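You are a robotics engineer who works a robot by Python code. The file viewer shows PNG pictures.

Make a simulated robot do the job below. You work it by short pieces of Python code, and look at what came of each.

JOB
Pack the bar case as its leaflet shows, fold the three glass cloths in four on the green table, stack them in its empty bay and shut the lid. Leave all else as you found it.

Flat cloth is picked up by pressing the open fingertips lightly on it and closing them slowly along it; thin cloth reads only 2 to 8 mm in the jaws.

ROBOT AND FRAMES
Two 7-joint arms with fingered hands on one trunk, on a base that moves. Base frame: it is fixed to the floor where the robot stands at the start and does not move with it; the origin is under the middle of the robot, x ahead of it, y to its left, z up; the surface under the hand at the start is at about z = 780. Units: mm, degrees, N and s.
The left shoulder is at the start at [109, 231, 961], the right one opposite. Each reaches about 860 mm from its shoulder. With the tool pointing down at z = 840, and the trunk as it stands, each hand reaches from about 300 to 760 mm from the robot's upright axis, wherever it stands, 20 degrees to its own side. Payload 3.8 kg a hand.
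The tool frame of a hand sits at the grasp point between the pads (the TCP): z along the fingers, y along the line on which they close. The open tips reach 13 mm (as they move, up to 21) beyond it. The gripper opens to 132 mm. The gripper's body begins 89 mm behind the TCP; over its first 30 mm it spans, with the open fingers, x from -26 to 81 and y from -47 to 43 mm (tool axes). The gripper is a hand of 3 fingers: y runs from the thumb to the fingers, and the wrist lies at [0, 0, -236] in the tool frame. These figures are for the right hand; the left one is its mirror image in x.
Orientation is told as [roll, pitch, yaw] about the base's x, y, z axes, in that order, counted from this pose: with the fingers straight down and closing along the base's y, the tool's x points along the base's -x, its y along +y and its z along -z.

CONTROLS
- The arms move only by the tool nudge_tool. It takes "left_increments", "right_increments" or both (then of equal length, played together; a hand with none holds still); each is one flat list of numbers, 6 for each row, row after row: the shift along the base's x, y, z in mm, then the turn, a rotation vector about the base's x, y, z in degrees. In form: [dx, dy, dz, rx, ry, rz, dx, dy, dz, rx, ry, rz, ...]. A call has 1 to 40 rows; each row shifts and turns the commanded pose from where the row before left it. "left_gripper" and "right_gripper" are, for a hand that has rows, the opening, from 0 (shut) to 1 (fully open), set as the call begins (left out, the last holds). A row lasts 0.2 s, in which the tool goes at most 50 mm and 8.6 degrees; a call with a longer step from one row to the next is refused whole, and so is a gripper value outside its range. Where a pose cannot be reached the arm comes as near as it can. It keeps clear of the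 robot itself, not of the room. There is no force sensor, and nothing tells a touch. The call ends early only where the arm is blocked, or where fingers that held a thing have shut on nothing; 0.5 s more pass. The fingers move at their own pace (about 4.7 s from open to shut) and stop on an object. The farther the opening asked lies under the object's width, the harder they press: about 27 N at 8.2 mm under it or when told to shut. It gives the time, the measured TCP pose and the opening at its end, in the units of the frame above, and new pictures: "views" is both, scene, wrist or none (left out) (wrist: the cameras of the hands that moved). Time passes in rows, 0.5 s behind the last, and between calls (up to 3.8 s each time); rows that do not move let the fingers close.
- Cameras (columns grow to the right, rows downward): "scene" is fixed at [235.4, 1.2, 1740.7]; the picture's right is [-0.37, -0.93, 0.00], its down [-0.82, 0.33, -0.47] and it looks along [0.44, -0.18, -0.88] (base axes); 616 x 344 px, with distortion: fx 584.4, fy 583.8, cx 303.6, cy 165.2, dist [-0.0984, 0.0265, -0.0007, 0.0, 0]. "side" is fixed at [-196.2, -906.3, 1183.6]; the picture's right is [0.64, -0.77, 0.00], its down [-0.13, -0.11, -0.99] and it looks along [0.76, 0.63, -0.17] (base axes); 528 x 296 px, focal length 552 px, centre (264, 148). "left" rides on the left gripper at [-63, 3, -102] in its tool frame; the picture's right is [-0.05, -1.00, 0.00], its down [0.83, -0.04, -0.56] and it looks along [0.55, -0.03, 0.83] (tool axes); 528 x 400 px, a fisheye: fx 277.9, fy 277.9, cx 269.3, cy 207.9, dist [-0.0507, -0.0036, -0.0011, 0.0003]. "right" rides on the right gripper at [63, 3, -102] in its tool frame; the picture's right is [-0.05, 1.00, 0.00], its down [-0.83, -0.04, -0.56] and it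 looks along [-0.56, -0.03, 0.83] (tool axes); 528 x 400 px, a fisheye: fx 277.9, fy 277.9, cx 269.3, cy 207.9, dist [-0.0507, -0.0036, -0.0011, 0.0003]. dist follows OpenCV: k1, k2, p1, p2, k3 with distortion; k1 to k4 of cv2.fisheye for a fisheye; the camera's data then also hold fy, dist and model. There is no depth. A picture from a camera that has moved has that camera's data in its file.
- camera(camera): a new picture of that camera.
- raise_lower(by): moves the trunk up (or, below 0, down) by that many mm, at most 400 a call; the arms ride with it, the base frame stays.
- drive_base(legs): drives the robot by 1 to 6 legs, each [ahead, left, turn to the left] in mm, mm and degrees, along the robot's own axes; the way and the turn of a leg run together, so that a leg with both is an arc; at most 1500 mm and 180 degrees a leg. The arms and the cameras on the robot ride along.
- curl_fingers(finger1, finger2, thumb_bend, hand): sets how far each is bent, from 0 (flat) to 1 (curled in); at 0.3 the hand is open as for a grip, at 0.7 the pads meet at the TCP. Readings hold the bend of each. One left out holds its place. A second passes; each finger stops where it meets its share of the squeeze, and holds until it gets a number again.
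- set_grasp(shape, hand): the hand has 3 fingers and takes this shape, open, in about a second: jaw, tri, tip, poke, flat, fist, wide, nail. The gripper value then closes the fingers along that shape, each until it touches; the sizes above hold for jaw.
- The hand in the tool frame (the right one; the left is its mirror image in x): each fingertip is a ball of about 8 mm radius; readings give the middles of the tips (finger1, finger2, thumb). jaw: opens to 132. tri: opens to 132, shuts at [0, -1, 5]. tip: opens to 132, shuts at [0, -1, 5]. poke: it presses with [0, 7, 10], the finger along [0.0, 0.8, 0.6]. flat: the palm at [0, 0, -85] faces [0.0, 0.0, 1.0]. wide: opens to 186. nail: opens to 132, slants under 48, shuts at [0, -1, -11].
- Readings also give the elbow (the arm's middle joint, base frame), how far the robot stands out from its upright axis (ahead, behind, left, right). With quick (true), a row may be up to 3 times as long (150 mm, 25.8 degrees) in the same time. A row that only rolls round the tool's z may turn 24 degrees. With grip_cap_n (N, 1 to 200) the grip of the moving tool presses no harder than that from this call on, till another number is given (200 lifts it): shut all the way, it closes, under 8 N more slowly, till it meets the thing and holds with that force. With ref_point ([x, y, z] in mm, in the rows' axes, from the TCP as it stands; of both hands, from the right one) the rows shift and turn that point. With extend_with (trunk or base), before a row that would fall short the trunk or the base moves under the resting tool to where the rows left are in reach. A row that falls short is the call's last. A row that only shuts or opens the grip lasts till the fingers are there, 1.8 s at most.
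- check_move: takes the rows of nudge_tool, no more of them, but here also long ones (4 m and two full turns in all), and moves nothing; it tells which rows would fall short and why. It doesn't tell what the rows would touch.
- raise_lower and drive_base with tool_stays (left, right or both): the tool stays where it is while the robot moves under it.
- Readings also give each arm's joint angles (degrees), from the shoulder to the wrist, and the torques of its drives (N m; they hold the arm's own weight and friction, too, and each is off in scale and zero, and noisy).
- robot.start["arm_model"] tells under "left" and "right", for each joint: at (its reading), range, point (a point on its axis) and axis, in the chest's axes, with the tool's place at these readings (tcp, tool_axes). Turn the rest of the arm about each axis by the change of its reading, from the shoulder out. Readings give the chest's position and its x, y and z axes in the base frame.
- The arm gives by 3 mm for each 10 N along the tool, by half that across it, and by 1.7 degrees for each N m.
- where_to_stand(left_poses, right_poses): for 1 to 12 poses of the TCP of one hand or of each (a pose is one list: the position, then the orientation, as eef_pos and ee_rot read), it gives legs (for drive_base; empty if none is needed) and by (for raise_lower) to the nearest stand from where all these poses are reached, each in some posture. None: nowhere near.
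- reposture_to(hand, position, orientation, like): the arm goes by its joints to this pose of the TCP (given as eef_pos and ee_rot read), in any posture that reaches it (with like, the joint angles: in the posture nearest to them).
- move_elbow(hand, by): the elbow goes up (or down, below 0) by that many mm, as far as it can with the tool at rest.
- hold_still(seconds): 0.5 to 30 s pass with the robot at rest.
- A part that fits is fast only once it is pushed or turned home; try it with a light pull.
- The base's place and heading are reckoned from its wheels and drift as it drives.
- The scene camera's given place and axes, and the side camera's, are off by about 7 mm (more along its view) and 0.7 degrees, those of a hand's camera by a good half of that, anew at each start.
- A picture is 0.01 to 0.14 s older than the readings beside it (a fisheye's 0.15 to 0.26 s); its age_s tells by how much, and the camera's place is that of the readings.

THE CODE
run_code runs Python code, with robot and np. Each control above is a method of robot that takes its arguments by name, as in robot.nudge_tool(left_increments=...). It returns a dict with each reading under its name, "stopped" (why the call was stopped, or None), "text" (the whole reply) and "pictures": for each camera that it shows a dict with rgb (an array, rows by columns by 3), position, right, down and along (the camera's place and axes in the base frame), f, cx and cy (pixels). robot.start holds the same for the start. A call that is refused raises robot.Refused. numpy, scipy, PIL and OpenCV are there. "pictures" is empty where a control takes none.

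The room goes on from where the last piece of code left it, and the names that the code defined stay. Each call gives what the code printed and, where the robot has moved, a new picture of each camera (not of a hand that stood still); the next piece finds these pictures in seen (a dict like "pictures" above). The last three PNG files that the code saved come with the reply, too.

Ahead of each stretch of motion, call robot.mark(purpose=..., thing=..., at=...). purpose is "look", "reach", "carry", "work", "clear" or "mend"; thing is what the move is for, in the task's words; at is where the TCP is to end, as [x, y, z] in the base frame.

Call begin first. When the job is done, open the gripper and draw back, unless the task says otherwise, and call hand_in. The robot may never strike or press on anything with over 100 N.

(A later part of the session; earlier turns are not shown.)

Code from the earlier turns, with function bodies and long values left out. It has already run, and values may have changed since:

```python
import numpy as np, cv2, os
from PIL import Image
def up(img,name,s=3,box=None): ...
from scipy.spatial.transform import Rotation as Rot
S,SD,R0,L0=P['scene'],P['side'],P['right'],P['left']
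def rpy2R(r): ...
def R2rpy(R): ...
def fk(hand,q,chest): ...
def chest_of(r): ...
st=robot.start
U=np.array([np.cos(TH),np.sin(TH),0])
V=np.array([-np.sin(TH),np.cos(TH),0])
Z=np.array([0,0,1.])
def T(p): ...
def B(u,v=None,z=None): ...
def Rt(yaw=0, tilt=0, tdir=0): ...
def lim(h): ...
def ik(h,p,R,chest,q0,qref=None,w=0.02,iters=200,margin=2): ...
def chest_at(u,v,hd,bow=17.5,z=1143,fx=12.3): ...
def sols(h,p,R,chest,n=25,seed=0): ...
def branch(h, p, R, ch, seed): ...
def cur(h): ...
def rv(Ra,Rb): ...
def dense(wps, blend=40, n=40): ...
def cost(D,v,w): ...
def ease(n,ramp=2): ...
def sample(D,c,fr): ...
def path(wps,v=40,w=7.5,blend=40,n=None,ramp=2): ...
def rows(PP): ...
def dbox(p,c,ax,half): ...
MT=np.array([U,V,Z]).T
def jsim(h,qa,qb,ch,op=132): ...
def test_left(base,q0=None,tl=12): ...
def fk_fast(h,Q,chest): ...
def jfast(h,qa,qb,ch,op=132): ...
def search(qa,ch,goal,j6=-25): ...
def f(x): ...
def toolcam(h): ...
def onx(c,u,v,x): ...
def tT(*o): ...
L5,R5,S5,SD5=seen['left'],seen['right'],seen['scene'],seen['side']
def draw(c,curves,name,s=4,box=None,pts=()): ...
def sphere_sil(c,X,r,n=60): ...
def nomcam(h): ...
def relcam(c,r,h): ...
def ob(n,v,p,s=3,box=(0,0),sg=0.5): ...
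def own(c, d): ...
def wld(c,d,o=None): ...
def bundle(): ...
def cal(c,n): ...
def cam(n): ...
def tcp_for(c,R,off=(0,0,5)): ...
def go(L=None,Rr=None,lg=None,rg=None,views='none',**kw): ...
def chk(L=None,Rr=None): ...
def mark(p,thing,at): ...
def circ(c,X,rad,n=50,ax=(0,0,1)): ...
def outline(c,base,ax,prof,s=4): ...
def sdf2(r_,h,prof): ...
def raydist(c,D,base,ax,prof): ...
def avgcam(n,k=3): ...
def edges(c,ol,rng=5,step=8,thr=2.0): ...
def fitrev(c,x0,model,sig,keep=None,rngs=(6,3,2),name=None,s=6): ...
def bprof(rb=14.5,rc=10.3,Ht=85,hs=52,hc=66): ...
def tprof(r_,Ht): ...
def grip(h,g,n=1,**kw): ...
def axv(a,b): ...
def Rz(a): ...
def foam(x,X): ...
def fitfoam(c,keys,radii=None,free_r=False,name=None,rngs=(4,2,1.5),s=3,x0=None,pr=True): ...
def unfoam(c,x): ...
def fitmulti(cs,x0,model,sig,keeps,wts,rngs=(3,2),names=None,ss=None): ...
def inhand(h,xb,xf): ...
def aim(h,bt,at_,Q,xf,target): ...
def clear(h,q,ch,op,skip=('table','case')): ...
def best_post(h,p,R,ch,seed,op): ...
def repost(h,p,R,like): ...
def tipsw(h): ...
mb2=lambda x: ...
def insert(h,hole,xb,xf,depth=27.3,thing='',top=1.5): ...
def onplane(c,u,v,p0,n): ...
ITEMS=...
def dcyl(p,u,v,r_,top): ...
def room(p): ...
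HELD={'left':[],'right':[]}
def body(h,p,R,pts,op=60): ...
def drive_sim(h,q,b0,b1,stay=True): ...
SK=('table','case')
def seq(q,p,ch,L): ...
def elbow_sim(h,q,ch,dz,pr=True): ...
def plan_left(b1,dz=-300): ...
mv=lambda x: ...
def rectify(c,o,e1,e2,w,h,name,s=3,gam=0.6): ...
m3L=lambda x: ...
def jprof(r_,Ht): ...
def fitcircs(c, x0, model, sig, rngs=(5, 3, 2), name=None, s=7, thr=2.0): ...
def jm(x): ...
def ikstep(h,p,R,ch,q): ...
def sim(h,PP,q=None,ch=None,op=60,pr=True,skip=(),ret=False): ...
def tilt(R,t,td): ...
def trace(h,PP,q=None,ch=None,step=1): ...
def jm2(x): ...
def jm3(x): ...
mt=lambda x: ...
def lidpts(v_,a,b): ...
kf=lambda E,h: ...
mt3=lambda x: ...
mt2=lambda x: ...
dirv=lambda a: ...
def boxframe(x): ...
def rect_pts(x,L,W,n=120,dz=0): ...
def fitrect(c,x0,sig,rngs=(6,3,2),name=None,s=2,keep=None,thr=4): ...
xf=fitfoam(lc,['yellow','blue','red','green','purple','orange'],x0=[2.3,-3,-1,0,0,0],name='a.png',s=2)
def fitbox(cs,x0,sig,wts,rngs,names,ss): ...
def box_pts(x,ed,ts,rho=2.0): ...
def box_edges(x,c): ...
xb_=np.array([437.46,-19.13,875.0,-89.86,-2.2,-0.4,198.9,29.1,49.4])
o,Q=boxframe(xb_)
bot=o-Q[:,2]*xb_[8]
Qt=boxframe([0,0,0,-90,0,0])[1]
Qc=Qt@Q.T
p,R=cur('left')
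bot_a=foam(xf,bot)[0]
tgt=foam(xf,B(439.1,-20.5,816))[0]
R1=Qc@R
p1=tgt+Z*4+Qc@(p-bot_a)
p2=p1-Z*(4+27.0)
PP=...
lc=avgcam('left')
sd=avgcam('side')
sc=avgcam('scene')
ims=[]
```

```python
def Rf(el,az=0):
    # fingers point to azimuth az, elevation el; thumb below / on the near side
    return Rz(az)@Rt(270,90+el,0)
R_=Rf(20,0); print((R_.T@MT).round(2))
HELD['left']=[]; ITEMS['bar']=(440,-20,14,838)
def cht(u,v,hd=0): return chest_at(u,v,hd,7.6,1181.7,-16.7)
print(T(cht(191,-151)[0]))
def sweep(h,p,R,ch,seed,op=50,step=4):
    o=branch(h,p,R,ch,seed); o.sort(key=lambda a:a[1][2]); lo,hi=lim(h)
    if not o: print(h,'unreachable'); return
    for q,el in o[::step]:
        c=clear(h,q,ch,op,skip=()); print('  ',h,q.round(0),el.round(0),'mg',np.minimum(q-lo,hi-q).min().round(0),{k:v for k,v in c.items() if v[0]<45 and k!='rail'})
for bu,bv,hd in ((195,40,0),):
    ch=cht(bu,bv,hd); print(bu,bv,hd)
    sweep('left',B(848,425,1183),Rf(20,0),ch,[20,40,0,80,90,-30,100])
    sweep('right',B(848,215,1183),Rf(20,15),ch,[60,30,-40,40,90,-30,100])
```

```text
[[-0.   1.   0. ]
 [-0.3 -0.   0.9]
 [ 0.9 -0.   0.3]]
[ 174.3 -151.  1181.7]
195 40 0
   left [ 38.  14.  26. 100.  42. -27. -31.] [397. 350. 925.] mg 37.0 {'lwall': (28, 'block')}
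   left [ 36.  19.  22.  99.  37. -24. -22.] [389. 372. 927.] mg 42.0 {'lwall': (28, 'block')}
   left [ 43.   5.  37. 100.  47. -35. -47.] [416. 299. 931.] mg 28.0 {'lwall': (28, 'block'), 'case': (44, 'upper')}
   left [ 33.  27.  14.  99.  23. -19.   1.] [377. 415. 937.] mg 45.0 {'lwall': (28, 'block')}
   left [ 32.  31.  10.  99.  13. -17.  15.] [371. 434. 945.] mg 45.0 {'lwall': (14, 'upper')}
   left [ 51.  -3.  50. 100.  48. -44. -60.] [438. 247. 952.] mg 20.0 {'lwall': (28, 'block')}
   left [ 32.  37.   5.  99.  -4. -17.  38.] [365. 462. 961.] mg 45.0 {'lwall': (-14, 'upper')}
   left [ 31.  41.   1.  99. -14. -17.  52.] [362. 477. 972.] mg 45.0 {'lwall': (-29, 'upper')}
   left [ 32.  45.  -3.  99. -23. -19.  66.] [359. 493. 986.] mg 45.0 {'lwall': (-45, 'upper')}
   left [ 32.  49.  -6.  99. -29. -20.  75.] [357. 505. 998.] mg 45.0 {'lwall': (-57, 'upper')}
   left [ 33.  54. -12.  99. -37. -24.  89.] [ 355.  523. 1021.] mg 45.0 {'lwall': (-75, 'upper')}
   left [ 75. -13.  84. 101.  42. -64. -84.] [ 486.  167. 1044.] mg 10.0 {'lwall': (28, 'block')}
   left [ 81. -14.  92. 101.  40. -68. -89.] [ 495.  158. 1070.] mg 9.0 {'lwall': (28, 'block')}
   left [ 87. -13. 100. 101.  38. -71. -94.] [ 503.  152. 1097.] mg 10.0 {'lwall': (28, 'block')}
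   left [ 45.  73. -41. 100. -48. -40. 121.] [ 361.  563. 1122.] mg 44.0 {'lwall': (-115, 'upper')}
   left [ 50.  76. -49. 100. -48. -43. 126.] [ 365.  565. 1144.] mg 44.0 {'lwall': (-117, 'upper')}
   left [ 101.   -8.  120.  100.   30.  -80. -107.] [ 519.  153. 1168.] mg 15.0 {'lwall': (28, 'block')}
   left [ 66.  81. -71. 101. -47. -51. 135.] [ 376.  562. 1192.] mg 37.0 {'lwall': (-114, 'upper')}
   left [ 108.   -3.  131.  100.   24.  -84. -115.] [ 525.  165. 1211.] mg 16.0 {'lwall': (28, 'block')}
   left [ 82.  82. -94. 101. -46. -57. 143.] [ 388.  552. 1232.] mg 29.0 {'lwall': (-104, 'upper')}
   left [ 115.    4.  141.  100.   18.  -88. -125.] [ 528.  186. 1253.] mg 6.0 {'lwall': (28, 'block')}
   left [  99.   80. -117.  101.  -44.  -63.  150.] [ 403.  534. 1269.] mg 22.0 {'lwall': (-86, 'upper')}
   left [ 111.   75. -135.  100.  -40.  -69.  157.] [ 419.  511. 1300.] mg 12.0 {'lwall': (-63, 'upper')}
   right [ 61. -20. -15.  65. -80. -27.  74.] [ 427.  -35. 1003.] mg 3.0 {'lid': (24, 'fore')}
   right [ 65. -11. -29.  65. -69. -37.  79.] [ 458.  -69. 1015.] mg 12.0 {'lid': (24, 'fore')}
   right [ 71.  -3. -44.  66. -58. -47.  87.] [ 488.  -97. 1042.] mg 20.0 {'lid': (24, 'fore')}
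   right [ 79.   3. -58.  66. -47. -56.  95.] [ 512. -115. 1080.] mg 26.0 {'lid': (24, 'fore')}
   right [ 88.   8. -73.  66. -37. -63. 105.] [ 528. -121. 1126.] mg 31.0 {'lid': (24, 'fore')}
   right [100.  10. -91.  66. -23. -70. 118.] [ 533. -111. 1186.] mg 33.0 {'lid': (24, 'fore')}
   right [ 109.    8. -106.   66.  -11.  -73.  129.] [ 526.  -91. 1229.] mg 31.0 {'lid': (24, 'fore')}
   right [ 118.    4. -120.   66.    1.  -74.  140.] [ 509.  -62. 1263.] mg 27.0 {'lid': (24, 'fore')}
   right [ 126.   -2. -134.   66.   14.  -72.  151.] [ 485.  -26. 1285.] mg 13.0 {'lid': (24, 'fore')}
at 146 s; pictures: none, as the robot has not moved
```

```python
ch0=chest_of(st); qL=np.array(st['left_joint angles']); qR=np.array(st['right_joint angles']); p0,R0=cur('left')
def pull(v,az,uu=848,zz=1183,dv=0):
    return [(B(uu,v,zz),Rf(20,az)),(B(uu-45,v,zz+35),Rf(14,az)),(B(725,v+dv*0.3,1305),Rf(-8,az*0.7)),(B(625,v+dv,1340),Rf(-35,az*0.3))]
for bu,bv,hd in ((200,0,0),(185,-20,15),(180,-10,10)):
    ch=cht(bu,bv,hd); print('STAND',bu,bv,hd)
    for h,v,az,seeds in (('left',425,0,[[40,10,30,100,45,-30,-40],[36,25,15,95,30,-24,-10]]),('right',215,12,[[70,0,-44,66,-58,-47,87],[60,-10,-20,60,-70,-30,80]])):
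        for sd_ in seeds:
            pre=B(848,v,1183)-Rf(20,az)[:,2]*[1,1,0]*70
            q,e,pts=ik(h,pre,Rf(20,az),ch,sd_,qref=sd_); print(' ',h,'pre',q.round(0),T(pts[3]).round(0),round(e,1))
            PP=path([(pre,Rf(20,az)),(B(848,v,1183),Rf(20,az))]); print('   ',end=''); q=sim(h,PP,q,ch,op=50,skip=('rail',))
            print('   ',end=''); q=sim(h,path(pull(v,az,dv=-30)),q,ch,op=5,skip=('rail',))
```

```text
STAND 200 0 0
  left pre [ 31.  13.  36. 111.  50. -37. -35.] [367. 311. 904.] 0.1
   left 2 rows err 0.0 q [ 39.  16.  32.  97.  52. -30. -41.] elb [405. 319. 930.] margin [101.  37. 113.  40. 112.  81. 131.] dq 7 {'lwall': (28, 'block', 1), 'case': (30, 'upper', 1)}
   left 10 rows err 0.0 q [  62.   81.   15.  114.   78. -109.   34.] elb [ 360.  531. 1219.] margin [105.  37. 109.  22.  86.   2. 135.] dq 17 {'lwall': (-83, 'upper', 10)}
  left pre [ 23.  29.  22. 111.  37. -23.  -7.] [326. 396. 918.] 0.1
   left 2 rows err 0.0 q [ 32.  31.  17.  97.  38. -17. -10.] elb [373. 396. 945.] margin [ 94.  53. 127.  40. 126.  95. 162.] dq 7 {'lwall': (28, 'block', 1)}
   left 10 rows err 0.0 q [  61.   83.   14.  114.   79. -107.   35.] elb [ 352.  534. 1223.] margin [ 98.  53. 119.  23.  85.   6. 137.] dq 17 {'lwall': (-86, 'upper', 10)}
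  right pre [ 67.  -8. -47.  74. -59. -58.  78.] [ 471. -116. 1020.] 0.1
   right 2 rows err 0.0 q [ 78. -10. -47.  53. -60. -52.  93.] elb [ 487.  -92. 1071.] margin [ 92.  13. 100.  51. 104.  59.  79.] dq 12 {'lid': (26, 'fore', 2)}
   right 11 rows err 46.7 q [ 118.  -22.   -2.   61.  -13. -114.   41.] elb [ 437.    5. 1252.] margin [ 52.   0. 100.  56. 108.   0.  84.] dq 15 {}
  right pre [ 56. -21. -30.  74. -75. -42.  69.] [413. -73. 985.] 0.1
   right 2 rows err 0.0 q [ 72. -17. -31.  52. -75. -44.  88.] elb [ 462.  -72. 1047.] margin [ 98.   5. 116.  50.  89.  71.  84.] dq 12 {'lid': (26, 'fore', 2)}
   right 11 rows err 46.7 q [ 118.  -22.   -2.   61.  -13. -114.   41.] elb [ 437.    5. 1252.] margin [ 52.   0. 114.  55.  95.   0.  90.] dq 13 {}
STAND 185 -20 15
  left pre [ 44.  10.  22.  91.  59. -30. -47.] [336. 309. 942.] 0.2
   left 2 rows err 0.0 q [ 53.  13.  18.  73.  72. -22. -61.] elb [373. 321. 982.] margin [114.  35. 127.  61.  92.  89. 111.] dq 10 {'lwall': (28, 'block', 1)}
   left 10 rows err 0.0 q [  79.   52.    5.  101.   58. -113.   19.] elb [ 357.  463. 1194.] margin [ 91.  35. 122.  38. 102.   1. 121.] dq 16 {'lwall': (-15, 'upper', 10)}
  left pre [ 40.  30.   1.  91.  43. -13.  -9.] [296. 398. 964.] 0.3
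   left 2 rows err 0.0 q [ 51.  33. -10.  73.  48.  -2.  -9.] elb [ 342.  405. 1011.] margin [112.  54. 137.  61. 116. 107. 162.] dq 9 {'lwall': (28, 'block', 1)}
   left 10 rows err 0.0 q [  79.   59.   -1.  101.   64. -107.   23.] elb [ 332.  482. 1207.] margin [ 91.  52. 138.  39. 100.   8. 149.] dq 17 {'lwall': (-34, 'upper', 10)}
  right pre [ 62.   2. -41.  82. -59. -64.  73.] [ 504. -120. 1003.] 0.2
   right 2 rows err 0.0 q [ 70.   2. -39.  65. -60. -56.  83.] elb [ 519. -102. 1040.] margin [100.  25. 107.  63. 104.  55.  89.] dq 9 {'lid': (26, 'fore', 2)}
   right 11 rows err 55.1 q [ 111.  -22.   10.   67.  -38. -114.   29.] elb [ 433.   39. 1226.] margin [ 59.   0. 109.  56. 106.   0.  93.] dq 14 {}
  right pre [ 52. -14. -22.  81. -75. -45.  63.] [431. -74. 966.] 0.2
   right 2 rows err 0.0 q [ 64.  -8. -22.  64. -75. -45.  77.] elb [ 480.  -73. 1012.] margin [106.  12. 125.  62.  89.  70.  95.] dq 9 {'lid': (26, 'fore', 2)}
   right 11 rows err 55.1 q [ 111.  -22.   10.   67.  -38. -114.   29.] elb [ 433.   39. 1226.] margin [ 59.   0. 125.  57.  93.   0. 100.] dq 12 {}
STAND 180 -10 10
  left pre [ 41.  12.  25.  97.  54. -31. -42.] [342. 313. 931.] 0.1
   left 2 rows err 0.0 q [ 49.  15.  21.  80.  64. -23. -52.] elb [378. 327. 967.] margin [111.  36. 123.  55. 100.  88. 120.] dq 9 {'lwall': (28, 'block', 1)}
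   left 10 rows err 0.0 q [  76.   60.    5.  105.   63. -112.   24.] elb [ 359.  487. 1200.] margin [ 94.  35. 118.  34. 101.   2. 127.] dq 17 {'lwall': (-39, 'upper', 10)}
  left pre [ 36.  29.   8.  96.  40. -16.  -9.] [305. 396. 948.] 0.1
   left 2 rows err 0.0 q [ 46.  32.  -0.  80.  44.  -7. -11.] elb [350. 402. 988.] margin [107.  53. 142.  56. 120. 103. 161.] dq 9 {'lwall': (28, 'block', 1)}
   left 10 rows err 0.0 q [  76.   63.    2.  105.   66. -109.   26.] elb [ 347.  495. 1206.] margin [ 94.  52. 133.  34.  98.   6. 146.] dq 17 {'lwall': (-47, 'upper', 10)}
  right pre [ 65.  -1. -43.  78. -59. -61.  76.] [ 486. -118. 1012.] 0.1
   right 2 rows err 0.0 q [ 73.  -2. -41.  59. -61. -54.  88.] elb [ 501.  -96. 1054.] margin [ 97.  21. 105.  57. 103.  58.  84.] dq 11 {'lid': (26, 'fore', 2)}
   right 11 rows err 48.0 q [ 112.  -22.    7.   66.  -31. -114.   32.] elb [ 428.   29. 1230.] margin [ 58.   0. 107.  59. 106.   0.  89.] dq 16 {}
  right pre [ 54. -15. -24.  78. -75. -43.  66.] [421. -73. 975.] 0.2
   right 2 rows err 0.0 q [ 68. -10. -24.  58. -76. -43.  82.] elb [ 469.  -72. 1028.] margin [102.  11. 123.  56.  88.  71.  90.] dq 10 {'lid': (26, 'fore', 2)}
   right 11 rows err 48.0 q [ 112.  -22.    7.   66.  -31. -114.   32.] elb [ 428.   29. 1230.] margin [ 58.   0. 122.  59.  93.   0.  96.] dq 13 {}
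at 146 s; pictures: none, as the robot has not moved
```

```python
def pull(v,az,uu=848,zz=1183,dv=0,ue=640,ze=1345,ee=0):
    return [(B(uu,v,zz),Rf(20,az)),(B(uu-45,v,zz+35),Rf(16,az)),(B(735,v+dv*0.3,1300),Rf(8+ee/2,az)),(B(ue,v+dv,ze),Rf(ee,az))]
for bu,bv,hd in ((200,0,0),(200,20,0),(185,-10,10)):
    ch=cht(bu,bv,hd); print('STAND',bu,bv,hd)
    for h,v,az,sd_ in (('left',425,0,[40,10,30,100,45,-30,-40]),('right',215,15,[70,0,-44,66,-58,-47,87])):
        q0,e,pts=ik(h,B(848,v,1183),Rf(20,az),ch,sd_,qref=sd_); print(' ',h,'grasp',q0.round(0),T(pts[3]).round(0),round(e,1))
        for ue,ee in ((650,5),(650,-5),(580,0)):
            print('   ',ue,ee,end=' '); q=sim(h,path(pull(v,az,dv=0,ue=ue,ee=ee)),q0,ch,op=5,skip=('rail',))
```

```text
STAND 200 0 0
  left grasp [ 38.  16.  32.  97.  52. -30. -41.] [405. 319. 930.] 0.1
    650 5 left 9 rows err 0.0 q [ 51.  36.  45. 133.  41. -96.   1.] elb [ 448.  409. 1028.] margin [105.  38. 102.  11. 115.  19. 134.] dq 10 {'lwall': (28, 'block', 7)}
    650 -5 left 9 rows err 0.0 q [  55.   45.   41.  129.   44. -105.    7.] elb [ 445.  443. 1069.] margin [105.  38. 106.  15. 115.  10. 134.] dq 12 {'lwall': (5, 'upper', 9)}
    580 0 left 11 rows err 0.0 q [  46.   50.   52.  139.   56. -104.   15.] elb [ 400.  477. 1056.] margin [105.  38.  95.   5. 108.  10. 134.] dq 10 {'lwall': (-29, 'upper', 11)}
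  right grasp [ 76.  -9. -45.  56. -61. -48.  92.] [ 488. -101. 1062.] 0.2
    650 5 right 9 rows err 0.0 q [ 93.  -9. -40.  97. -21. -96.  51.] elb [ 501.  -73. 1147.] margin [ 77.  14. 102.  47. 107.  19.  85.] dq 9 {}
    650 -5 right 9 rows err 0.0 q [  98.  -10.  -34.   94.  -12. -102.   49.] elb [ 497.  -61. 1172.] margin [ 72.  12. 102.  50. 107.  13.  85.] dq 11 {}
    580 0 right 11 rows err 0.0 q [  98.  -14.  -39.  102.  -18. -110.   50.] elb [ 486.  -45. 1166.] margin [ 72.   9. 102.  42. 107.   5.  85.] dq 10 {'lid': (39, 'fore', 1)}
STAND 200 20 0
  left grasp [ 39.  13.  32.  99.  48. -31. -40.] [407. 322. 927.] 0.0
    650 5 left 9 rows err 0.0 q [ 54.  33.  43. 136.  37. -99.   1.] elb [ 462.  410. 1029.] margin [105.  34. 104.   8. 119.  16. 135.] dq 10 {'lwall': (28, 'block', 7)}
    650 -5 left 9 rows err 0.0 q [  58.   42.   39.  131.   40. -108.    8.] elb [ 462.  444. 1071.] margin [105.  34. 107.  13. 119.   7. 135.] dq 12 {'lwall': (4, 'upper', 9)}
    580 0 left 11 rows err 0.0 q [  49.   49.   49.  141.   54. -107.   17.] elb [ 416.  487. 1061.] margin [105.  34.  98.   3. 110.   6. 135.] dq 10 {'lwall': (-39, 'upper', 11)}
  right grasp [ 73.  -6. -45.  62. -59. -48.  89.] [ 491. -100. 1050.] 0.1
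    650 5 right 9 rows err 0.0 q [ 90.  -8. -38. 101. -21. -96.  48.] elb [ 504.  -62. 1134.] margin [ 80.  15. 102.  43. 109.  19.  88.] dq 9 {}
    650 -5 right 9 rows err 0.0 q [  95.  -10.  -32.   98.  -13. -103.   46.] elb [ 501.  -49. 1161.] margin [ 75.  13. 102.  46. 109.  12.  88.] dq 10 {}
    580 0 right 11 rows err 0.0 q [  95.  -13.  -38.  107.  -20. -112.   46.] elb [ 488.  -31. 1154.] margin [ 75.  10. 102.  37. 109.   3.  88.] dq 10 {'lid': (39, 'fore', 1)}
STAND 185 -10 10
  left grasp [ 49.  14.  23.  81.  62. -25. -53.] [383. 319. 964.] 0.4
    650 5 left 9 rows err 0.0 q [ 59.  25.  36. 124.  35. -89.  -7.] elb [ 409.  373. 1030.] margin [111.  34. 111.  20. 108.  26. 124.] dq 9 {'lwall': (28, 'block', 7)}
    650 -5 left 9 rows err 0.0 q [  64.   30.   33.  120.   35. -100.   -2.] elb [ 417.  395. 1068.] margin [106.  34. 114.  24. 108.  15. 124.] dq 11 {'lwall': (28, 'block', 5)}
    580 0 left 11 rows err 0.0 q [  58.   35.   39.  132.   45. -102.    4.] elb [ 385.  423. 1049.] margin [112.  34. 108.  12. 107.  13. 124.] dq 10 {'lwall': (25, 'upper', 11)}
  right grasp [ 71.   0. -41.  63. -59. -51.  87.] [ 509. -108. 1047.] 0.0
    650 5 right 9 rows err 0.0 q [ 86.  -7. -34.  99. -29. -96.  44.] elb [ 502.  -48. 1119.] margin [ 84.  16. 106.  45. 108.  19.  90.] dq 9 {}
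    650 -5 right 9 rows err 0.0 q [  92.   -9.  -28.   96.  -22. -103.   41.] elb [ 497.  -34. 1145.] margin [ 78.  14. 106.  48. 108.  12.  90.] dq 10 {}
    580 0 right 11 rows err 0.0 q [  91.  -13.  -34.  103.  -30. -110.   40.] elb [ 479.  -17. 1135.] margin [ 79.  10. 106.  41. 108.   5.  90.] dq 10 {'lid': (39, 'fore', 1)}
at 146 s; pictures: none, as the robot has not moved
```

```python
ch1=cht(185,-10,10)
PPu=path([(p0,R0),(p0+Z*70+U*15,R0)]); qLu=sim('left',PPu,qL,ch0,op=36,skip=SK)
for h,q_ in (('left',qLu),('right',qR)):
    for s in (0.5,1):
        c_=cht(191-6*s,-151+141*s,10*s); print(h,T(fk(h,q_,c_)[0]).round(0),T(fk(h,q_,c_)[2][3]).round(0),{k:v for k,v in clear(h,q_,c_,40,()).items() if v[0]<50})
pa,Ra=fk('left',qLu,ch1)[:2]
preL=B(770,425,1183); preR=B(775,200,1183)
for nm,W in (('a',[(B(520,250,1050),Rf(-45,5)),(B(650,390,1175),Rf(5,0)),(preL,Rf(20,0))]),('b',[(B(560,200,1120),Rf(-40,5)),(B(690,330,1185),Rf(10,0)),(preL,Rf(20,0))]),('c',[(B(560,120,1100),Rf(-40,-10)),(B(700,250,1190),Rf(15,-15)),(preL,Rf(20,0))])):
    PP=path([(pa,Ra)]+W); print(nm,end=' '); q=sim('left',PP,qLu,ch1,op=50)
trace('left',PP,qLu,ch1,2)
qLp,e,pts=ik('left',preL,Rf(20,0),ch1,[44,12,25,95,55,-31,-42],qref=[44,12,25,95,55,-31,-42]); print(qLp.round(0))
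dev,low,best,ps=jsim('left',qLu,qLp,ch1,50); print('left repost',round(dev),round(low),{k:v for k,v in best.items() if v[0]<50}); print(ps[::4].round(0))
qRp,e,pts=ik('right',preR,Rf(20,15),ch1,[65,0,-43,78,-59,-61,76],qref=[65,0,-43,78,-59,-61,76]); print(qRp.round(0))
dev,low,best,ps=jsim('right',qR,qRp,ch1,50); print('right repost',round(dev),round(low),{k:v for k,v in best.items() if v[0]<50}); print(ps[::4].round(0))
```

```text
left 2 rows err 0.0 q [ 73.  43. -68. 135.  77. -98. 103.] elb [ 497.  224. 1113.] margin [97. 65. 76.  9. 87. 17. 69.] dq 7 {'yellow': (17, 'fing', 1), 'jigger': (12, 'fing', 1), 'bar': (32, 'fing', 1)}
left [446.  29. 902.] [ 463.  318. 1113.] {'yellow': (48, 'fing'), 'blue': (45, 'fing')}
left [433. 122. 902.] [ 424.  411. 1113.] {'lwall': (37, 'upper')}
right [ 577. -277. 1009.] [ 460. -547. 1188.] {}
right [ 589. -172. 1009.] [ 497. -451. 1188.] {}
a left 18 rows err 65.3 q [ 33.  42.  -2. 100.  -0. -13.  43.] elb [278. 450. 976.] margin [82. 65. 79.  0. 87.  0. 68.] dq 20 {'lwall': (-76, 'upper', 12)}
b left 19 rows err 27.9 q [ 33.  34.   5. 100.  28. -15.   8.] elb [289. 418. 952.] margin [87. 39. 79.  0. 87.  0. 67.] dq 26 {'lwall': (-3, 'upper', 8)}
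c left 21 rows err 22.4 q [ 35.  21.  16. 100.  48. -24. -25.] elb [312. 362. 929.] margin [84. 20. 79.  0. 87.  0. 69.] dq 36 {'lwall': (28, 'upper', 4)}
1 [438. 122. 912.] [ 75.  44. -68. 136.  77. -97. 103.] [ 427.  412. 1126.]
3 [468. 121. 957.] [ 82.  47. -67. 140.  74. -97. 103.] [ 432.  416. 1169.]
5 [ 503.  121. 1012.] [  71.   40.  -47.  144.   62. -114.   90.] [ 429.  401. 1106.]
7 [ 539.  120. 1067.] [  71.   39.  -40.  144.   53. -114.   77.] [ 430.  400. 1108.]
9 [ 576.  136. 1109.] [  59.   30.  -25.  144.   34. -114.   50.] [ 410.  375. 1032.]
11 [ 614.  170. 1134.] [  41.   -3.    0.  144.    9. -104.   -1.] [351. 217. 921.]
13 [ 651.  205. 1159.] [ 32.   5.   4. 140.  20. -78.  -1.] [311. 268. 898.]
15 [ 691.  244. 1183.] [ 30.   7.   9. 129.  32. -52. -11.] [295. 286. 893.]
17 [ 726.  314. 1187.] [ 31.  13.  13. 118.  41. -38. -18.] [299. 318. 903.]
19 [ 755.  388. 1184.] [ 33.  18.  16. 107.  45. -29. -22.] [307. 347. 918.]
21 [ 770.  425. 1183.] [ 35.  21.  16. 100.  48. -24. -25.] [312. 362. 929.]
[ 39.  11.  26. 101.  53. -33. -41.]
left repost 291 0 {'lwall': (28, 'block', np.float64(1.0)), 'rail': (38, 'fing', np.float64(0.93))}
[[ 433.  122.  902.]
 [ 483.   40.  946.]
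 [ 541.  -12. 1016.]
 [ 605.  -20. 1099.]
 [ 671.   22. 1175.]
 [ 730.  113. 1226.]
 [ 768.  241. 1236.]
 [ 775.  388. 1199.]]
[ 63.   1. -44.  83. -57. -60.  74.]
right repost 148 -3 {'lid': (28, 'fing', np.float64(0.17)), 'rail': (41, 'fing', np.float64(0.97))}
[[ 589. -172. 1009.]
 [ 588.  -31. 1016.]
 [ 585.   89. 1065.]
 [ 598.  174. 1138.]
 [ 632.  220. 1208.]
 [ 684.  233. 1249.]
 [ 737.  224. 1247.]
 [ 772.  205. 1200.]]
at 146 s; pictures: none, as the robot has not moved
```

```python
vL,vR=-177,-387; azL,azR=-8,0; EL=24
preL=B(770,vL+8,1180); preR=B(770,vR,1180)
WL=[(p0+Z*65+U*5,R0,30),(B(575,-135,1050),Rf(-58,-4)),(B(690,-160,1160),Rf(-8,-8)),(preL,Rf(EL,azL))]
PPL=path([(p0,R0)]+WL); q=sim('left',PPL,qL,ch0,op=50); qLp=q.copy(); trace('left',PPL,qL,ch0,3)
def foldpath(v,az,u0=485):
    return {'in':[(B(770,v,1180),Rf(EL,az)),(B(848,v,1183),Rf(EL,az))],
      'pull':[(B(848,v,1183),Rf(EL,az)),(B(803,v,1218),Rf(18,az)),(B(735,v-10,1285),Rf(2,az)),(B(640,v-30,1290),Rf(-22,az/2)),(B(540,v-42,1180),Rf(-60,0)),(B(u0,v-42,1075),Rf(-80,0))],
      'fold':[(B(u0,v-42,1075),Rf(-80,0)),(B(u0+175,v-42,900),Rf(-80,0)),(B(u0+90,v-42,870),Rf(-90,0)),(B(u0+10,v-42,800),Rf(-100,0))]}
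for k,W in foldpath(vL,azL).items(): print(k,end=' '); q=sim('left',path(W),q,ch0,op=50 if k=='in' else 5,skip=('rail',))
print()
sweep('right',preR,Rf(EL,azR),ch0,[30,20,0,100,0,-30,60],step=5)
```

```text
left 20 rows err 0.0 q [ 104.   31. -106.  105.  -21.  -98.  122.] elb [ 535.  114. 1242.] margin [60. 54. 41.  8. 88. 16. 50.] dq 9 {'case': (-3, 'fing', 1), 'yellow': (10, 'fing', 1), 'jigger': (4, 'fing', 1), 'bar': (26, 'fing', 1)}
1 [443. -63. 846.] [ 66.  41. -73. 134.  66. -97. 102.] [ 481.  225. 1069.]
4 [480. -82. 937.] [ 81.  42. -68. 136.  76. -99. 107.] [ 513.  204. 1149.]
7 [ 552. -122. 1022.] [ 96.  41. -69. 131.  72. -98. 106.] [ 526.  172. 1230.]
10 [ 611. -143. 1085.] [105.  41. -75. 132.  56. -97. 107.] [ 521.  159. 1277.]
13 [ 662. -154. 1133.] [109.  41. -85. 132.  32. -97. 110.] [ 518.  152. 1293.]
16 [ 715. -163. 1166.] [109.  38. -97. 124.   4. -98. 115.] [ 524.  139. 1282.]
19 [ 764. -168. 1178.] [ 105.   32. -105.  108.  -18.  -98.  121.] [ 534.  117. 1248.]
in left 2 rows err 0.0 q [ 103.   28. -105.   87.  -21.  -84.  127.] elb [ 538.   96. 1232.] margin [ 66.  51.  42.  48. 143.  24.  45.] dq 9 {'lid': (12, 'fore', 2)}
pull left 17 rows err 0.0 q [117.  28. -72. 113. 101. -89. 110.] elb [ 516.   71. 1321.] margin [39. 51. 42. 26. 63. 18. 47.] dq 14 {'lid': (30, 'fore', 1)}
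fold left 13 rows err 0.0 q [ 87.  17. -90.  93.  88. -73.  92.] elb [ 531.   65. 1125.] margin [54. 40. 57. 32. 64. 27. 63.] dq 7 {'table': (4, 'fing', 13)}

   right [ 27.   2.   7. 120.  -3. -24.   2.] [ 333. -392.  883.] mg 24.0 {}
   right [ 27.  -3.  10. 120.   7. -24. -11.] [ 333. -365.  884.] mg 20.0 {}
   right [ 26.  11.   1. 120. -19. -26.  25.] [ 335. -440.  887.] mg 24.0 {}
   right [ 30. -12.  18. 120.  22. -27. -34.] [ 335. -316.  893.] mg 11.0 {}
   right [ 32. -19.  23. 120.  31. -30. -47.] [ 337. -284.  905.] mg 4.0 {}
   right [ 29.  33. -14. 120. -40. -38.  64.] [ 350. -545.  933.] mg 24.0 {}
   right [ 34.  47. -27. 120. -45. -50.  82.] [ 367. -602.  992.] mg 24.0 {}
   right [ 45.  60. -44. 121. -45. -62.  96.] [ 388. -635. 1064.] mg 23.0 {}
   right [ 59.  68. -63. 122. -43. -72. 108.] [ 409. -644. 1131.] mg 22.0 {}
   right [ 76.  71. -85. 122. -41. -80. 117.] [ 427. -636. 1189.] mg 22.0 {}
   right [  93.   70. -106.  122.  -37.  -87.  126.] [ 444. -616. 1241.] mg 22.0 {}
   right [ 109.   65. -126.  121.  -32.  -95.  137.] [ 461. -580. 1292.] mg 20.0 {}
   right [ 121.   55. -144.  121.  -23. -102.  150.] [ 477. -524. 1338.] mg 3.0 {}
at 146 s; pictures: none, as the robot has not moved
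```

```python
EL=21; azL,azR=-4,0
for tgt,el in ((B(770,vR,1180),21),(B(740,vR,1175),15),(B(700,vR,1150),0)):
  for sd_ in ([59,68,-63,122,-43,-72,108],[34,47,-27,120,-45,-50,82]):
    qRp,e,pts=ik('right',tgt,Rf(el,azR),ch0,sd_,qref=sd_)
    dev,low,best,ps=jsim('right',qR,qRp,ch0,50); print(T(tgt),qRp.round(0),round(dev),round(low),{k:v for k,v in best.items() if v[0]<50})
qRp,e,pts=ik('right',preR,Rf(EL,azR),ch0,[59,68,-63,122,-43,-72,108],qref=[59,68,-63,122,-43,-72,108]); print(jsim('right',qR,qRp,ch0,50)[3][::3].round(0))
q=qRp
for k,W in foldpath(vR,azR).items(): print(k,end=' '); q=sim('right',path(W),q,ch0,op=50 if k=='in' else 5,skip=('rail',))
```

```text
[ 770. -387. 1180.] [ 60.  69. -63. 123. -39. -71. 105.] 230 -6 {'rail': (45, 'fing', np.float64(0.97))}
[ 770. -387. 1180.] [ 35.  49. -27. 122. -39. -52.  79.] 256 -5 {'rail': (46, 'fing', np.float64(0.97))}
[ 740. -387. 1175.] [ 60.  74. -63. 132. -30. -75. 101.] 240 -5 {}
[ 740. -387. 1175.] [ 34.  54. -27. 131. -29. -60.  74.] 265 -5 {}
[ 700. -387. 1150.] [ 44.  70. -38. 142.  -8. -76.  80.] 270 -3 {}
[ 700. -387. 1150.] [ 35.  58. -24. 142.  -7. -74.  66.] 288 -3 {}
[[ 563. -379. 1010.]
 [ 564. -309. 1005.]
 [ 568. -246. 1020.]
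 [ 579. -196. 1051.]
 [ 601. -166. 1091.]
 [ 632. -158. 1133.]
 [ 671. -174. 1169.]
 [ 711. -212. 1193.]
 [ 745. -268. 1201.]
 [ 766. -337. 1193.]]
in right 2 rows err 0.0 q [ 65.  63. -63. 106. -39. -61. 109.] elb [ 440. -617. 1134.] margin [105.  81.  84.  29. 125.  49.  63.] dq 9 {}
pull right 17 rows err 0.0 q [ 84. 100. -52. 142. 108. -87.  65.] elb [ 295. -688. 1290.] margin [74. 45. 84.  2. 56. 27. 65.] dq 19 {}
fold right 13 rows err 0.0 q [ 58.  74. -74. 121.  80. -75.  60.] elb [ 385. -663. 1142.] margin [ 87.  48.  73.   2.  59.  29. 107.] dq 6 {'table': (4, 'fing', 13)}
at 146 s; pictures: none, as the robot has not moved
```

```python
mark('clear','white box',p0+Z*70)
grip('left',0.27)
p0,R0=cur('left'); PPu=path([(p0,R0),(p0+Z*35,R0,15),(p0+Z*72+U*20-V*5,R0)],v=30); go(PPu,None)
mark('reach','yellow glass cloth',B(848,vR,1183))
r=repost('right',preR,Rf(EL,azR),qRp)
```

```text
t 147.2 stopped None
left T [442.2 -62.8 833. ] rpy [0.2, 2.1, -101.8] w 34.3 q [63.6, 40.6, -73.6, 132.8, 64.0, -96.7, 101.3] elbowT [ 475.6  225.4 1058.1]
chestT [ 174.2 -151.3 1181.8] bow 7.6 base [157.3, -185.7, -11.2] out [420.0, 280.0, 440.0, 560.0] travel [-480.0, 2.0]
  tips [[-12.5, 25.2, 4.8], [11.6, 25.5, 5.4], [0.2, -25.9, 3.6]]
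t 148.5 stopped None
left T [462.5 -67.2 904.8] rpy [0.1, 2.2, -101.8] w 34.6 q [74.3, 42.8, -68.2, 133.2, 78.2, -97.6, 102.7] elbowT [ 500.5  219.2 1119.1]
chestT [ 173.7 -151.2 1182.1] bow 7.5 base [157.3, -185.7, -11.2] out [420.0, 280.0, 430.0, 560.0] travel [-480.0, 2.0]
   left off [ 0.3  0.6 -0.2] [0.1 0.1 0. ]
refused it found no way there; nothing moved
at 148 s; pictures: scene, left, side
```

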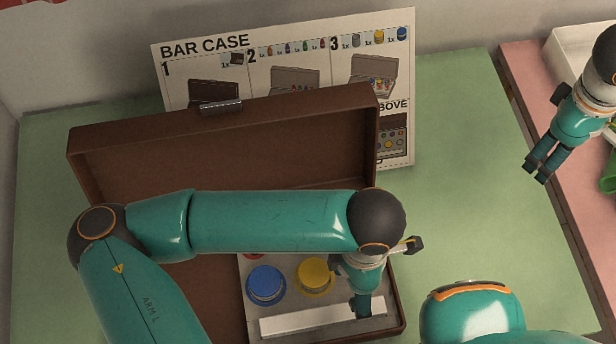

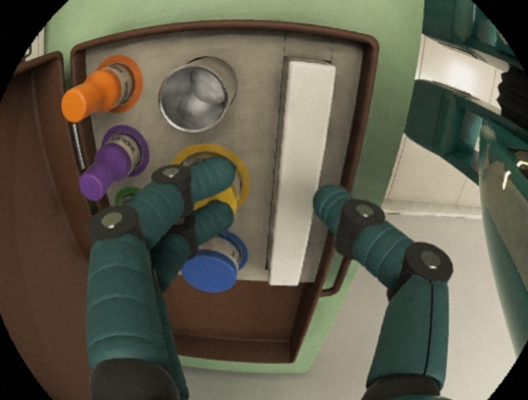

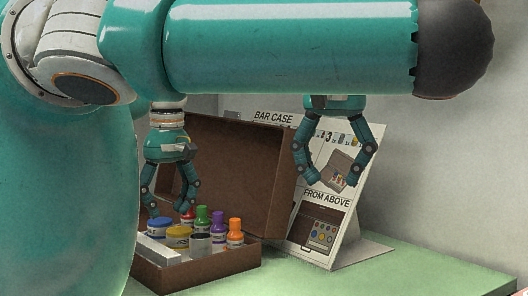

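```python
ch0=chest_of(st); qR=np.array(st['right_joint angles']); out=[]
for uu in (740,770):
  for vv in (-380,-340,-300):
    for az in (15,25,35):
      for el in (5,15):
        sd_=[66,66,-60,118,-45,-45,110]; tgt=B(uu,vv,1170)
        q_,e,pts=ik('right',tgt,Rf(el,az),ch0,sd_,qref=sd_,iters=60)
        if e>1 or q_[5]>-25: continue
        dev,low,best,ps=jsim('right',qR,q_,ch0,50); out.append((round(dev),uu,vv,az,el,q_.round(0),round(low),min(v[0] for v in best.values())))
out.sort(key=lambda a:a[0])
for o in out[:30]: print(o)
```

```text
(119, 740, -380, 35, 15, array([ 55.,  88., -62., 119., -76., -33., 162.]), -11, 84)
(119, 770, -380, 35, 15, array([ 58.,  84., -63., 112., -79., -31., 165.]), -10, 56)
(129, 770, -340, 35, 15, array([ 54.,  77., -54., 114., -67., -27., 148.]), -8, 56)
(131, 740, -340, 35, 15, array([ 52.,  81., -55., 121., -64., -31., 145.]), -9, 71)
(144, 770, -300, 35, 15, array([ 56.,  72., -54., 116., -55., -28., 132.]), -7, 51)
(147, 740, -300, 35, 15, array([ 55.,  75., -56., 122., -53., -32., 131.]), -8, 54)
(152, 740, -380, 25, 15, array([ 52.,  85., -57., 125., -53., -40., 134.]), -9, 80)
(152, 770, -380, 25, 15, array([ 53.,  81., -56., 118., -53., -36., 134.]), -8, 55)
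(156, 740, -380, 25, 5, array([ 59.,  91., -60., 128., -33., -33., 123.]), -5, 83)
(156, 740, -300, 35, 5, array([ 65.,  81., -62., 125., -32., -28., 119.]), -4, 72)
(158, 770, -380, 25, 5, array([ 61.,  86., -60., 121., -32., -30., 122.]), -4, 53)
(168, 770, -340, 25, 15, array([ 57.,  76., -58., 120., -46., -39., 124.]), -7, 55)
(170, 740, -340, 25, 15, array([ 55.,  79., -59., 126., -45., -43., 123.]), -8, 62)
(177, 770, -340, 25, 5, array([ 66.,  81., -64., 123., -25., -36., 114.]), -4, 53)
(178, 740, -340, 25, 5, array([ 64.,  85., -63., 130., -25., -39., 114.]), -4, 81)
(179, 770, -300, 25, 15, array([ 60.,  70., -61., 121., -40., -43., 116.]), -6, 46)
(182, 740, -300, 25, 15, array([ 59.,  73., -61., 127., -40., -47., 114.]), -7, 59)
(189, 770, -380, 15, 15, array([ 57.,  78., -60., 123., -39., -49., 117.]), -6, 54)
(190, 740, -380, 15, 15, array([ 55.,  81., -60., 129., -39., -53., 117.]), -7, 67)
(191, 770, -300, 25, 5, array([ 70.,  75., -66., 124., -20., -42., 107.]), -3, 53)
(193, 740, -300, 25, 5, array([ 68.,  78., -66., 131., -20., -45., 107.]), -3, 83)
(199, 770, -380, 15, 5, array([ 65.,  83., -64., 126., -20., -46., 109.]), -3, 55)
(200, 740, -380, 15, 5, array([ 63.,  87., -63., 132., -21., -49., 110.]), -4, 85)
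(202, 770, -340, 15, 15, array([ 60.,  72., -61., 124., -35., -54., 110.]), -5, 54)
(205, 740, -340, 15, 15, array([ 58.,  74., -61., 130., -35., -58., 109.]), -6, 67)
(209, 770, -300, 15, 15, array([ 63.,  65., -63., 124., -33., -58., 104.]), -5, 54)
(211, 740, -300, 15, 15, array([ 61.,  67., -63., 130., -33., -62., 102.]), -6, 77)
(214, 770, -340, 15, 5, array([ 68.,  77., -65., 127., -17., -52., 103.]), -3, 55)
(216, 740, -340, 15, 5, array([ 67.,  79., -64., 133., -17., -56., 103.]), -3, 85)
(222, 770, -300, 15, 5, array([ 71.,  70., -66., 127., -15., -58.,  99.]), -2, 55)
at 148 s; pictures: none, as the robot has not moved
```

```python
tgt=B(750,-385,1172); sd_=[60,78,-62,122,-48,-45,125]
q_,e,pts=ik('right',tgt,Rf(17,22),ch0,sd_,qref=sd_,iters=80); dev,low,best,ps=jsim('right',qR,q_,ch0,50); print(q_.round(0),dev,low,{k:v for k,v in best.items() if v[0]<80}); print(ps[::4].round(0))
mark('reach','yellow glass cloth',B(848,vR,1183))
r=repost('right',tgt,Rf(17,22),q_)
```

```text
[ 55.  84. -61. 123. -52. -44. 133.] 160.58437214709664 -8.654700398522323 {'lid': (74, 'fing', np.float64(0.48)), 'rail': (71, 'fing', np.float64(1.0))}
[[ 562. -379. 1008.]
 [ 568. -317. 1000.]
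 [ 581. -264. 1013.]
 [ 605. -230. 1042.]
 [ 640. -221. 1080.]
 [ 681. -241. 1118.]
 [ 720. -290. 1149.]
 [ 746. -364. 1169.]]
refused it found no way there; nothing moved
at 148 s; pictures: scene, side
```

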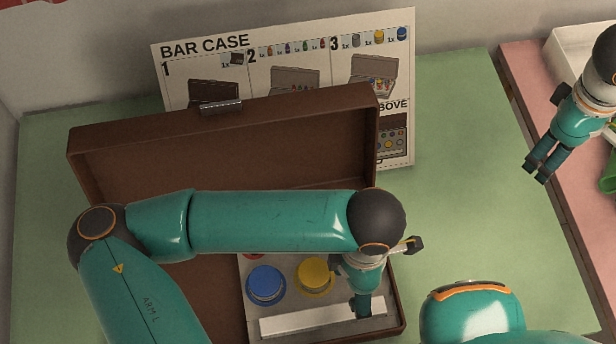

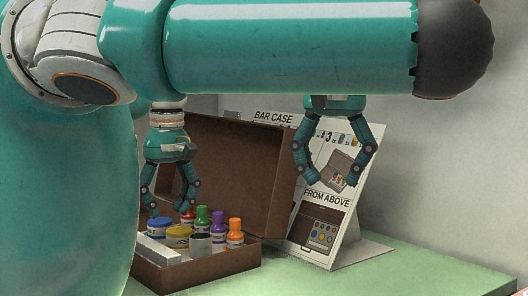

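```python
print(R2rpy(Rf(17,22)), np.abs(rpy2R(R2rpy(Rf(17,22)))-Rf(17,22)).max())
def jrows(h,qa,qb,ch,n):
    p0_,R0_=cur(h); pa,Ra=fk(h,qa,ch)[:2]; out=[]
    for t in np.linspace(0,1,n+1):
        p,R=fk(h,np.array(qa)*(1-t)+np.array(qb)*t,ch)[:2]; out.append((p+(p0_-pa)*(1-t),R))
    out[0]=(p0_,R0_); return out
PJ=jrows('right',qR,q_,ch0,22); print(np.abs(np.array(rows(PJ)).reshape(-1,6)).max(0))
print(robot.check_move(right_increments=rows(PJ))['text'])
PK=PJ+path([PJ[-1],(B(848,vR,1183),Rf(21,0))])[1:]
print(robot.check_move(right_increments=rows(PK))['text'])
sim('right',PK,qR,ch0,op=50)
```

```text
[107.    0.  -79.5] 3.3306690738754696e-16
[12.2 28.4 12.9  5.8  1.9  5.5]
every row is in reach
right fingertips at the last pose, as now bent (base frame): [[652.0, -516.0, 1200.0], [657.0, -539.0, 1200.0], [670.0, -525.0, 1146.0]]
every row is in reach
right fingertips at the last pose, as now bent (base frame): [[751.0, -536.0, 1211.0], [746.0, -559.0, 1211.0], [767.0, -551.0, 1157.0]]
right 26 rows err 0.0 q [  42.  -10.   23.  105. -159.   25.  145.] elb [ 393. -319.  926.] margin [ 91.  13. 101.  22.   5.  20.   7.] dq 10 {'rail': (-11, 'fing', 26)}
at 148 s; pictures: scene, side
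```

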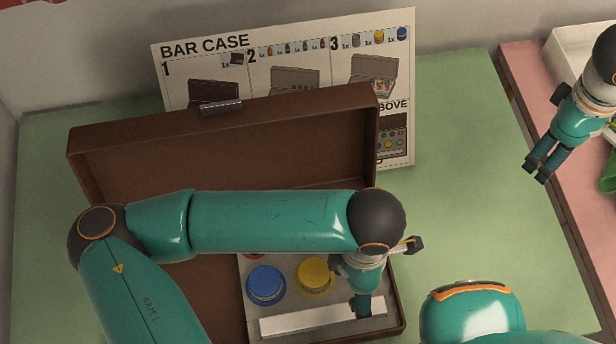

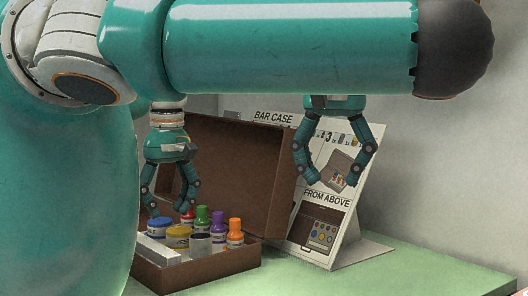

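```python
tail=[(B(848,vR,1183),Rf(21,0)),(B(735,vR-10,1285),Rf(2,0)),(B(640,vR-30,1290),Rf(-22,0)),(B(560,vR-42,1180),Rf(-60,0)),(B(510,vR-42,1075),Rf(-90,0)),(B(660,vR-42,900),Rf(-90,0)),(B(510,vR-42,800),Rf(-100,0))]
print(robot.check_move(right_increments=rows(PJ+tail))['text'][:900])
trace('right',PK,qR,ch0,2)
```

```text
every row is in reach
right fingertips at the last pose, as now bent (base frame): [[442.0, -516.0, 790.0], [438.0, -539.0, 790.0], [385.0, -516.0, 801.0]]
1 [ 564. -358. 1004.] [ 69.  70. -46. 122. -84.  95. 128.] [ 421. -640. 1183.]
3 [ 568. -317. 1000.] [ 64.  69. -43. 122. -82.  85. 129.] [ 416. -643. 1164.]
5 [ 576. -281. 1007.] [ 60.  68. -39. 122. -81.  75. 130.] [ 410. -645. 1145.]
7 [ 588. -251. 1021.] [ 55.  67. -35. 122. -81.  66. 132.] [ 403. -647. 1126.]
9 [ 605. -231. 1041.] [ 50.  65. -32. 122. -81.  56. 134.] [ 394. -648. 1107.]
11 [ 626. -221. 1065.] [ 46.  64. -28. 122. -83.  46. 138.] [ 385. -648. 1089.]
13 [ 652. -223. 1091.] [ 41.  62. -25. 122. -87.  37. 143.] [ 374. -648. 1072.]
15 [ 679. -239. 1116.] [ 37.  61. -22. 122. -94.  27. 151.] [ 362. -648. 1056.]
17 [ 705. -267. 1138.] [  31.   54.  -15.  122. -109.   25.  163.] [ 349. -631. 1015.]
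19 [ 728. -307. 1155.] [  26.   38.   -2.  122. -120.   31.  165.] [ 336. -576.  948.]
21 [ 745. -357. 1168.] [  25.   22.    9.  122. -128.   36.  162.] [ 329. -506.  904.]
23 [ 766. -385. 1174.] [  28.    9.   15.  120. -137.   37.  157.] [ 342. -439.  891.]
25 [ 832. -387. 1181.] [  38.   -6.   20.  108. -156.   29.  149.] [ 383. -343.  914.]
at 148 s; pictures: scene, side
```

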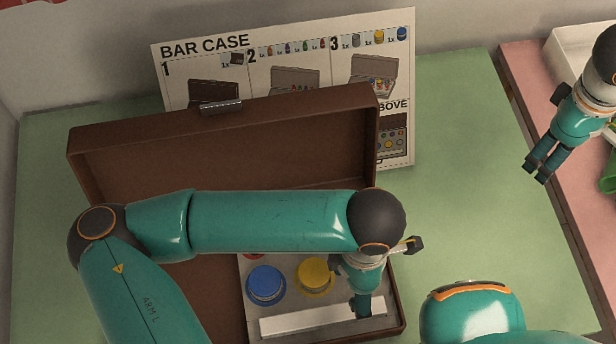

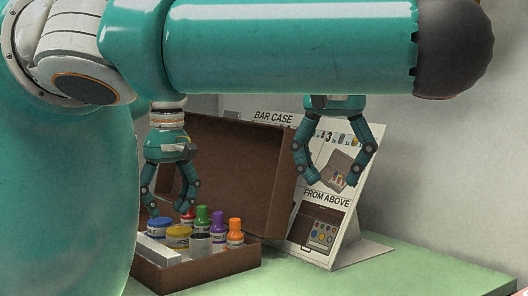

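```python
PT_=PJ+path([PJ[-1]]+tail)[1:]
trace('right',PT_,qR,ch0,3)
# design a null-space-consistent swing: integrate min-norm motion towards the j6<0 target
def minnorm_path(h,qa,qb,ch,n=200):
    q=np.array(qa,float); Q=[q.copy()]
    for i in range(n):
        pp,RR,pts,ax=fk(h,q,ch); J=np.r_[np.cross(ax,pp-pts).T,ax.T*300]; nv=np.linalg.svd(J)[2][-1]
        d=np.array(qb)-q; d=d-nv*(nv@d); m=np.abs(d).max()
        if m<0.5: break
        q=q+d/m*min(m,2); Q.append(q.copy())
    return np.array(Q)
Qm=minnorm_path('right',qR,qRp,ch0); print(len(Qm)); 
for q in Qm[::8]: p,R,pts,_=fk('right',q,ch0); print(q.round(0),T(p).round(0),T(pts[3]).round(0))
```

```text
1 [ 564. -358. 1004.] [ 69.  70. -46. 122. -84.  95. 128.] [ 421. -640. 1183.]
4 [ 572. -299. 1002.] [ 62.  69. -41. 122. -82.  80. 130.] [ 413. -644. 1155.]
7 [ 588. -251. 1021.] [ 55.  67. -35. 122. -81.  66. 132.] [ 403. -647. 1126.]
10 [ 615. -224. 1053.] [ 48.  64. -30. 122. -82.  51. 136.] [ 390. -648. 1098.]
13 [ 652. -223. 1091.] [ 41.  62. -25. 122. -87.  37. 143.] [ 374. -648. 1072.]
16 [ 692. -251. 1127.] [  35.   59.  -20.  122. -101.   24.  158.] [ 356. -645. 1043.]
19 [ 728. -307. 1155.] [  26.   38.   -2.  122. -120.   31.  165.] [ 336. -576.  948.]
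22 [ 750. -385. 1172.] [  25.   15.   14.  122. -131.   37.  160.] [ 329. -472.  892.]
25 [ 815. -386. 1180.] [  36.   -3.   19.  112. -151.   32.  150.] [ 373. -364.  905.]
28 [ 772. -394. 1252.] [  58.  -22.   45.  127. -164.   66.  134.] [ 421. -244.  986.]
31 [ 678. -409. 1288.] [  63.   12.   30.  138. -164.  114.  172.] [ 495. -413. 1027.]
34 [ 613. -421. 1253.] [  51.   11.   29.  142. -164.  114.  172.] [ 453. -426.  971.]
37 [ 567. -428. 1188.] [  35.   10.   25.  144. -164.  114.  172.] [ 382. -438.  912.]
40 [ 528. -429. 1113.] [  18.    9.   21.  144. -164.  114.  172.] [ 289. -446.  872.]
43 [ 560. -429. 1016.] [  16.   10.   17.  132. -164.  114.  172.] [ 278. -453.  871.]
46 [ 637. -429.  926.] [  35.   15.   15.   98. -164.  114.  172.] [ 383. -462.  919.]
49 [ 576. -429.  844.] [  20.   12.   13.  107. -164.  114.  172.] [ 301. -457.  878.]
52 [ 510. -429.  800.] [   7.   10.   12.  115. -164.  114.  172.] [ 226. -452.  862.]
63
[ 71.  70. -47. 122. -85. 100. 128.] [ 562. -379. 1008.] [ 424. -638. 1188.]
[ 64.  66. -41. 122. -81.  84. 126.] [ 563. -293. 1006.] [ 425. -634. 1154.]
[ 57.  61. -35. 122. -79.  68. 124.] [ 567. -213. 1036.] [ 425. -624. 1112.]
[ 50.  53. -28. 122. -78.  52. 123.] [ 578. -153. 1096.] [ 423. -604. 1063.]
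[ 45.  43. -23. 122. -79.  36. 123.] [ 596. -122. 1173.] [ 420. -570. 1013.]
[ 43.  32. -21. 122. -82.  20. 125.] [ 614. -122. 1248.] [ 417. -524.  972.]
[ 41.  21. -21. 122. -88.   4. 128.] [ 623. -137. 1303.] [ 412. -468.  942.]
[ 40.  21. -27. 122. -98. -11. 139.] [ 624. -150. 1305.] [ 407. -467.  937.]
at 148 s; pictures: none, as the robot has not moved
```

```python
mark('reach','yellow glass cloth',B(848,vR,1183)); r=None
for (uu,vv,zz,el,az) in [(760,-385,1175,18,22),(765,-385,1175,20,28),(765,-380,1170,15,30),(750,-350,1165,12,32),(750,-380,1165,10,35),(730,-320,1150,10,38)]:
    tgt=B(uu,vv,zz)
    for sd_ in ([75,80,-80,120,-45,-45,135],[60,78,-62,122,-48,-45,125],[45,62,-40,120,-55,-30,120]):
        q_,e,pts=ik('right',tgt,Rf(el,az),ch0,sd_,qref=sd_,iters=80); dev,low,best,ps=jsim('right',qR,q_,ch0,50)
        print((uu,vv,zz,el,az),q_.round(0),round(dev),end=' ')
        if q_[5]>-20 or e>1 or q_[6]>160: print('skip'); continue
        r=repost('right',tgt,Rf(el,az),q_)
        if r: break
    if r: break
```

```text
(760, -385, 1175, 18, 22) [ 70.  85. -80. 121. -55. -50. 140.] 163 refused it found no way there; nothing moved
(760, -385, 1175, 18, 22) [ 56.  82. -61. 121. -54. -44. 134.] 161 refused it found no way there; nothing moved
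(760, -385, 1175, 18, 22) [ 39.  74. -38. 120. -49. -33. 121.] 169 refused it found no way there; nothing moved
(765, -385, 1175, 20, 28) [ 70.  84. -80. 116. -68. -47. 153.] 147 refused it found no way there; nothing moved
(765, -385, 1175, 20, 28) [ 55.  82. -61. 116. -68. -40. 149.] 142 refused it found no way there; nothing moved
(765, -385, 1175, 20, 28) [ 34.  69. -30. 115. -65. -22. 135.] 150 refused it found no way there; nothing moved
(765, -380, 1170, 15, 30) [ 71.  86. -80. 117. -66. -40. 154.] 137 refused it found no way there; nothing moved
(765, -380, 1170, 15, 30) [ 55.  84. -60. 117. -65. -33. 149.] 133 refused it found no way there; nothing moved
(765, -380, 1170, 15, 30) [ 36.  73. -31. 116. -57. -19. 131.] 145 skip
(750, -350, 1165, 12, 32) [ 72.  86. -79. 121. -59. -38. 147.] 139 refused it found no way there; nothing moved
(750, -350, 1165, 12, 32) [ 57.  83. -60. 121. -56. -31. 140.] 137 refused it found no way there; nothing moved
(750, -350, 1165, 12, 32) [ 41.  76. -39. 120. -48. -22. 125.] 147 refused it found no way there; nothing moved
(750, -380, 1165, 10, 35) [ 72.  90. -80. 118. -73. -33. 164.] 117 skip
(750, -380, 1165, 10, 35) [ 56.  88. -60. 118. -72. -26. 160.] 112 refused it found no way there; nothing moved
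(750, -380, 1165, 10, 35) [ 31.  74. -24. 116. -53.  -8. 130.] 131 skip
(730, -320, 1150, 10, 38) [ 71.  85. -80. 123. -64. -35. 150.] 128 refused it found no way there; nothing moved
(730, -320, 1150, 10, 38) [ 55.  82. -60. 123. -61. -28. 143.] 126 refused it found no way there; nothing moved
(730, -320, 1150, 10, 38) [ 40.  75. -39. 122. -50. -18. 126.] 138 skip
at 148 s; pictures: scene, side
```

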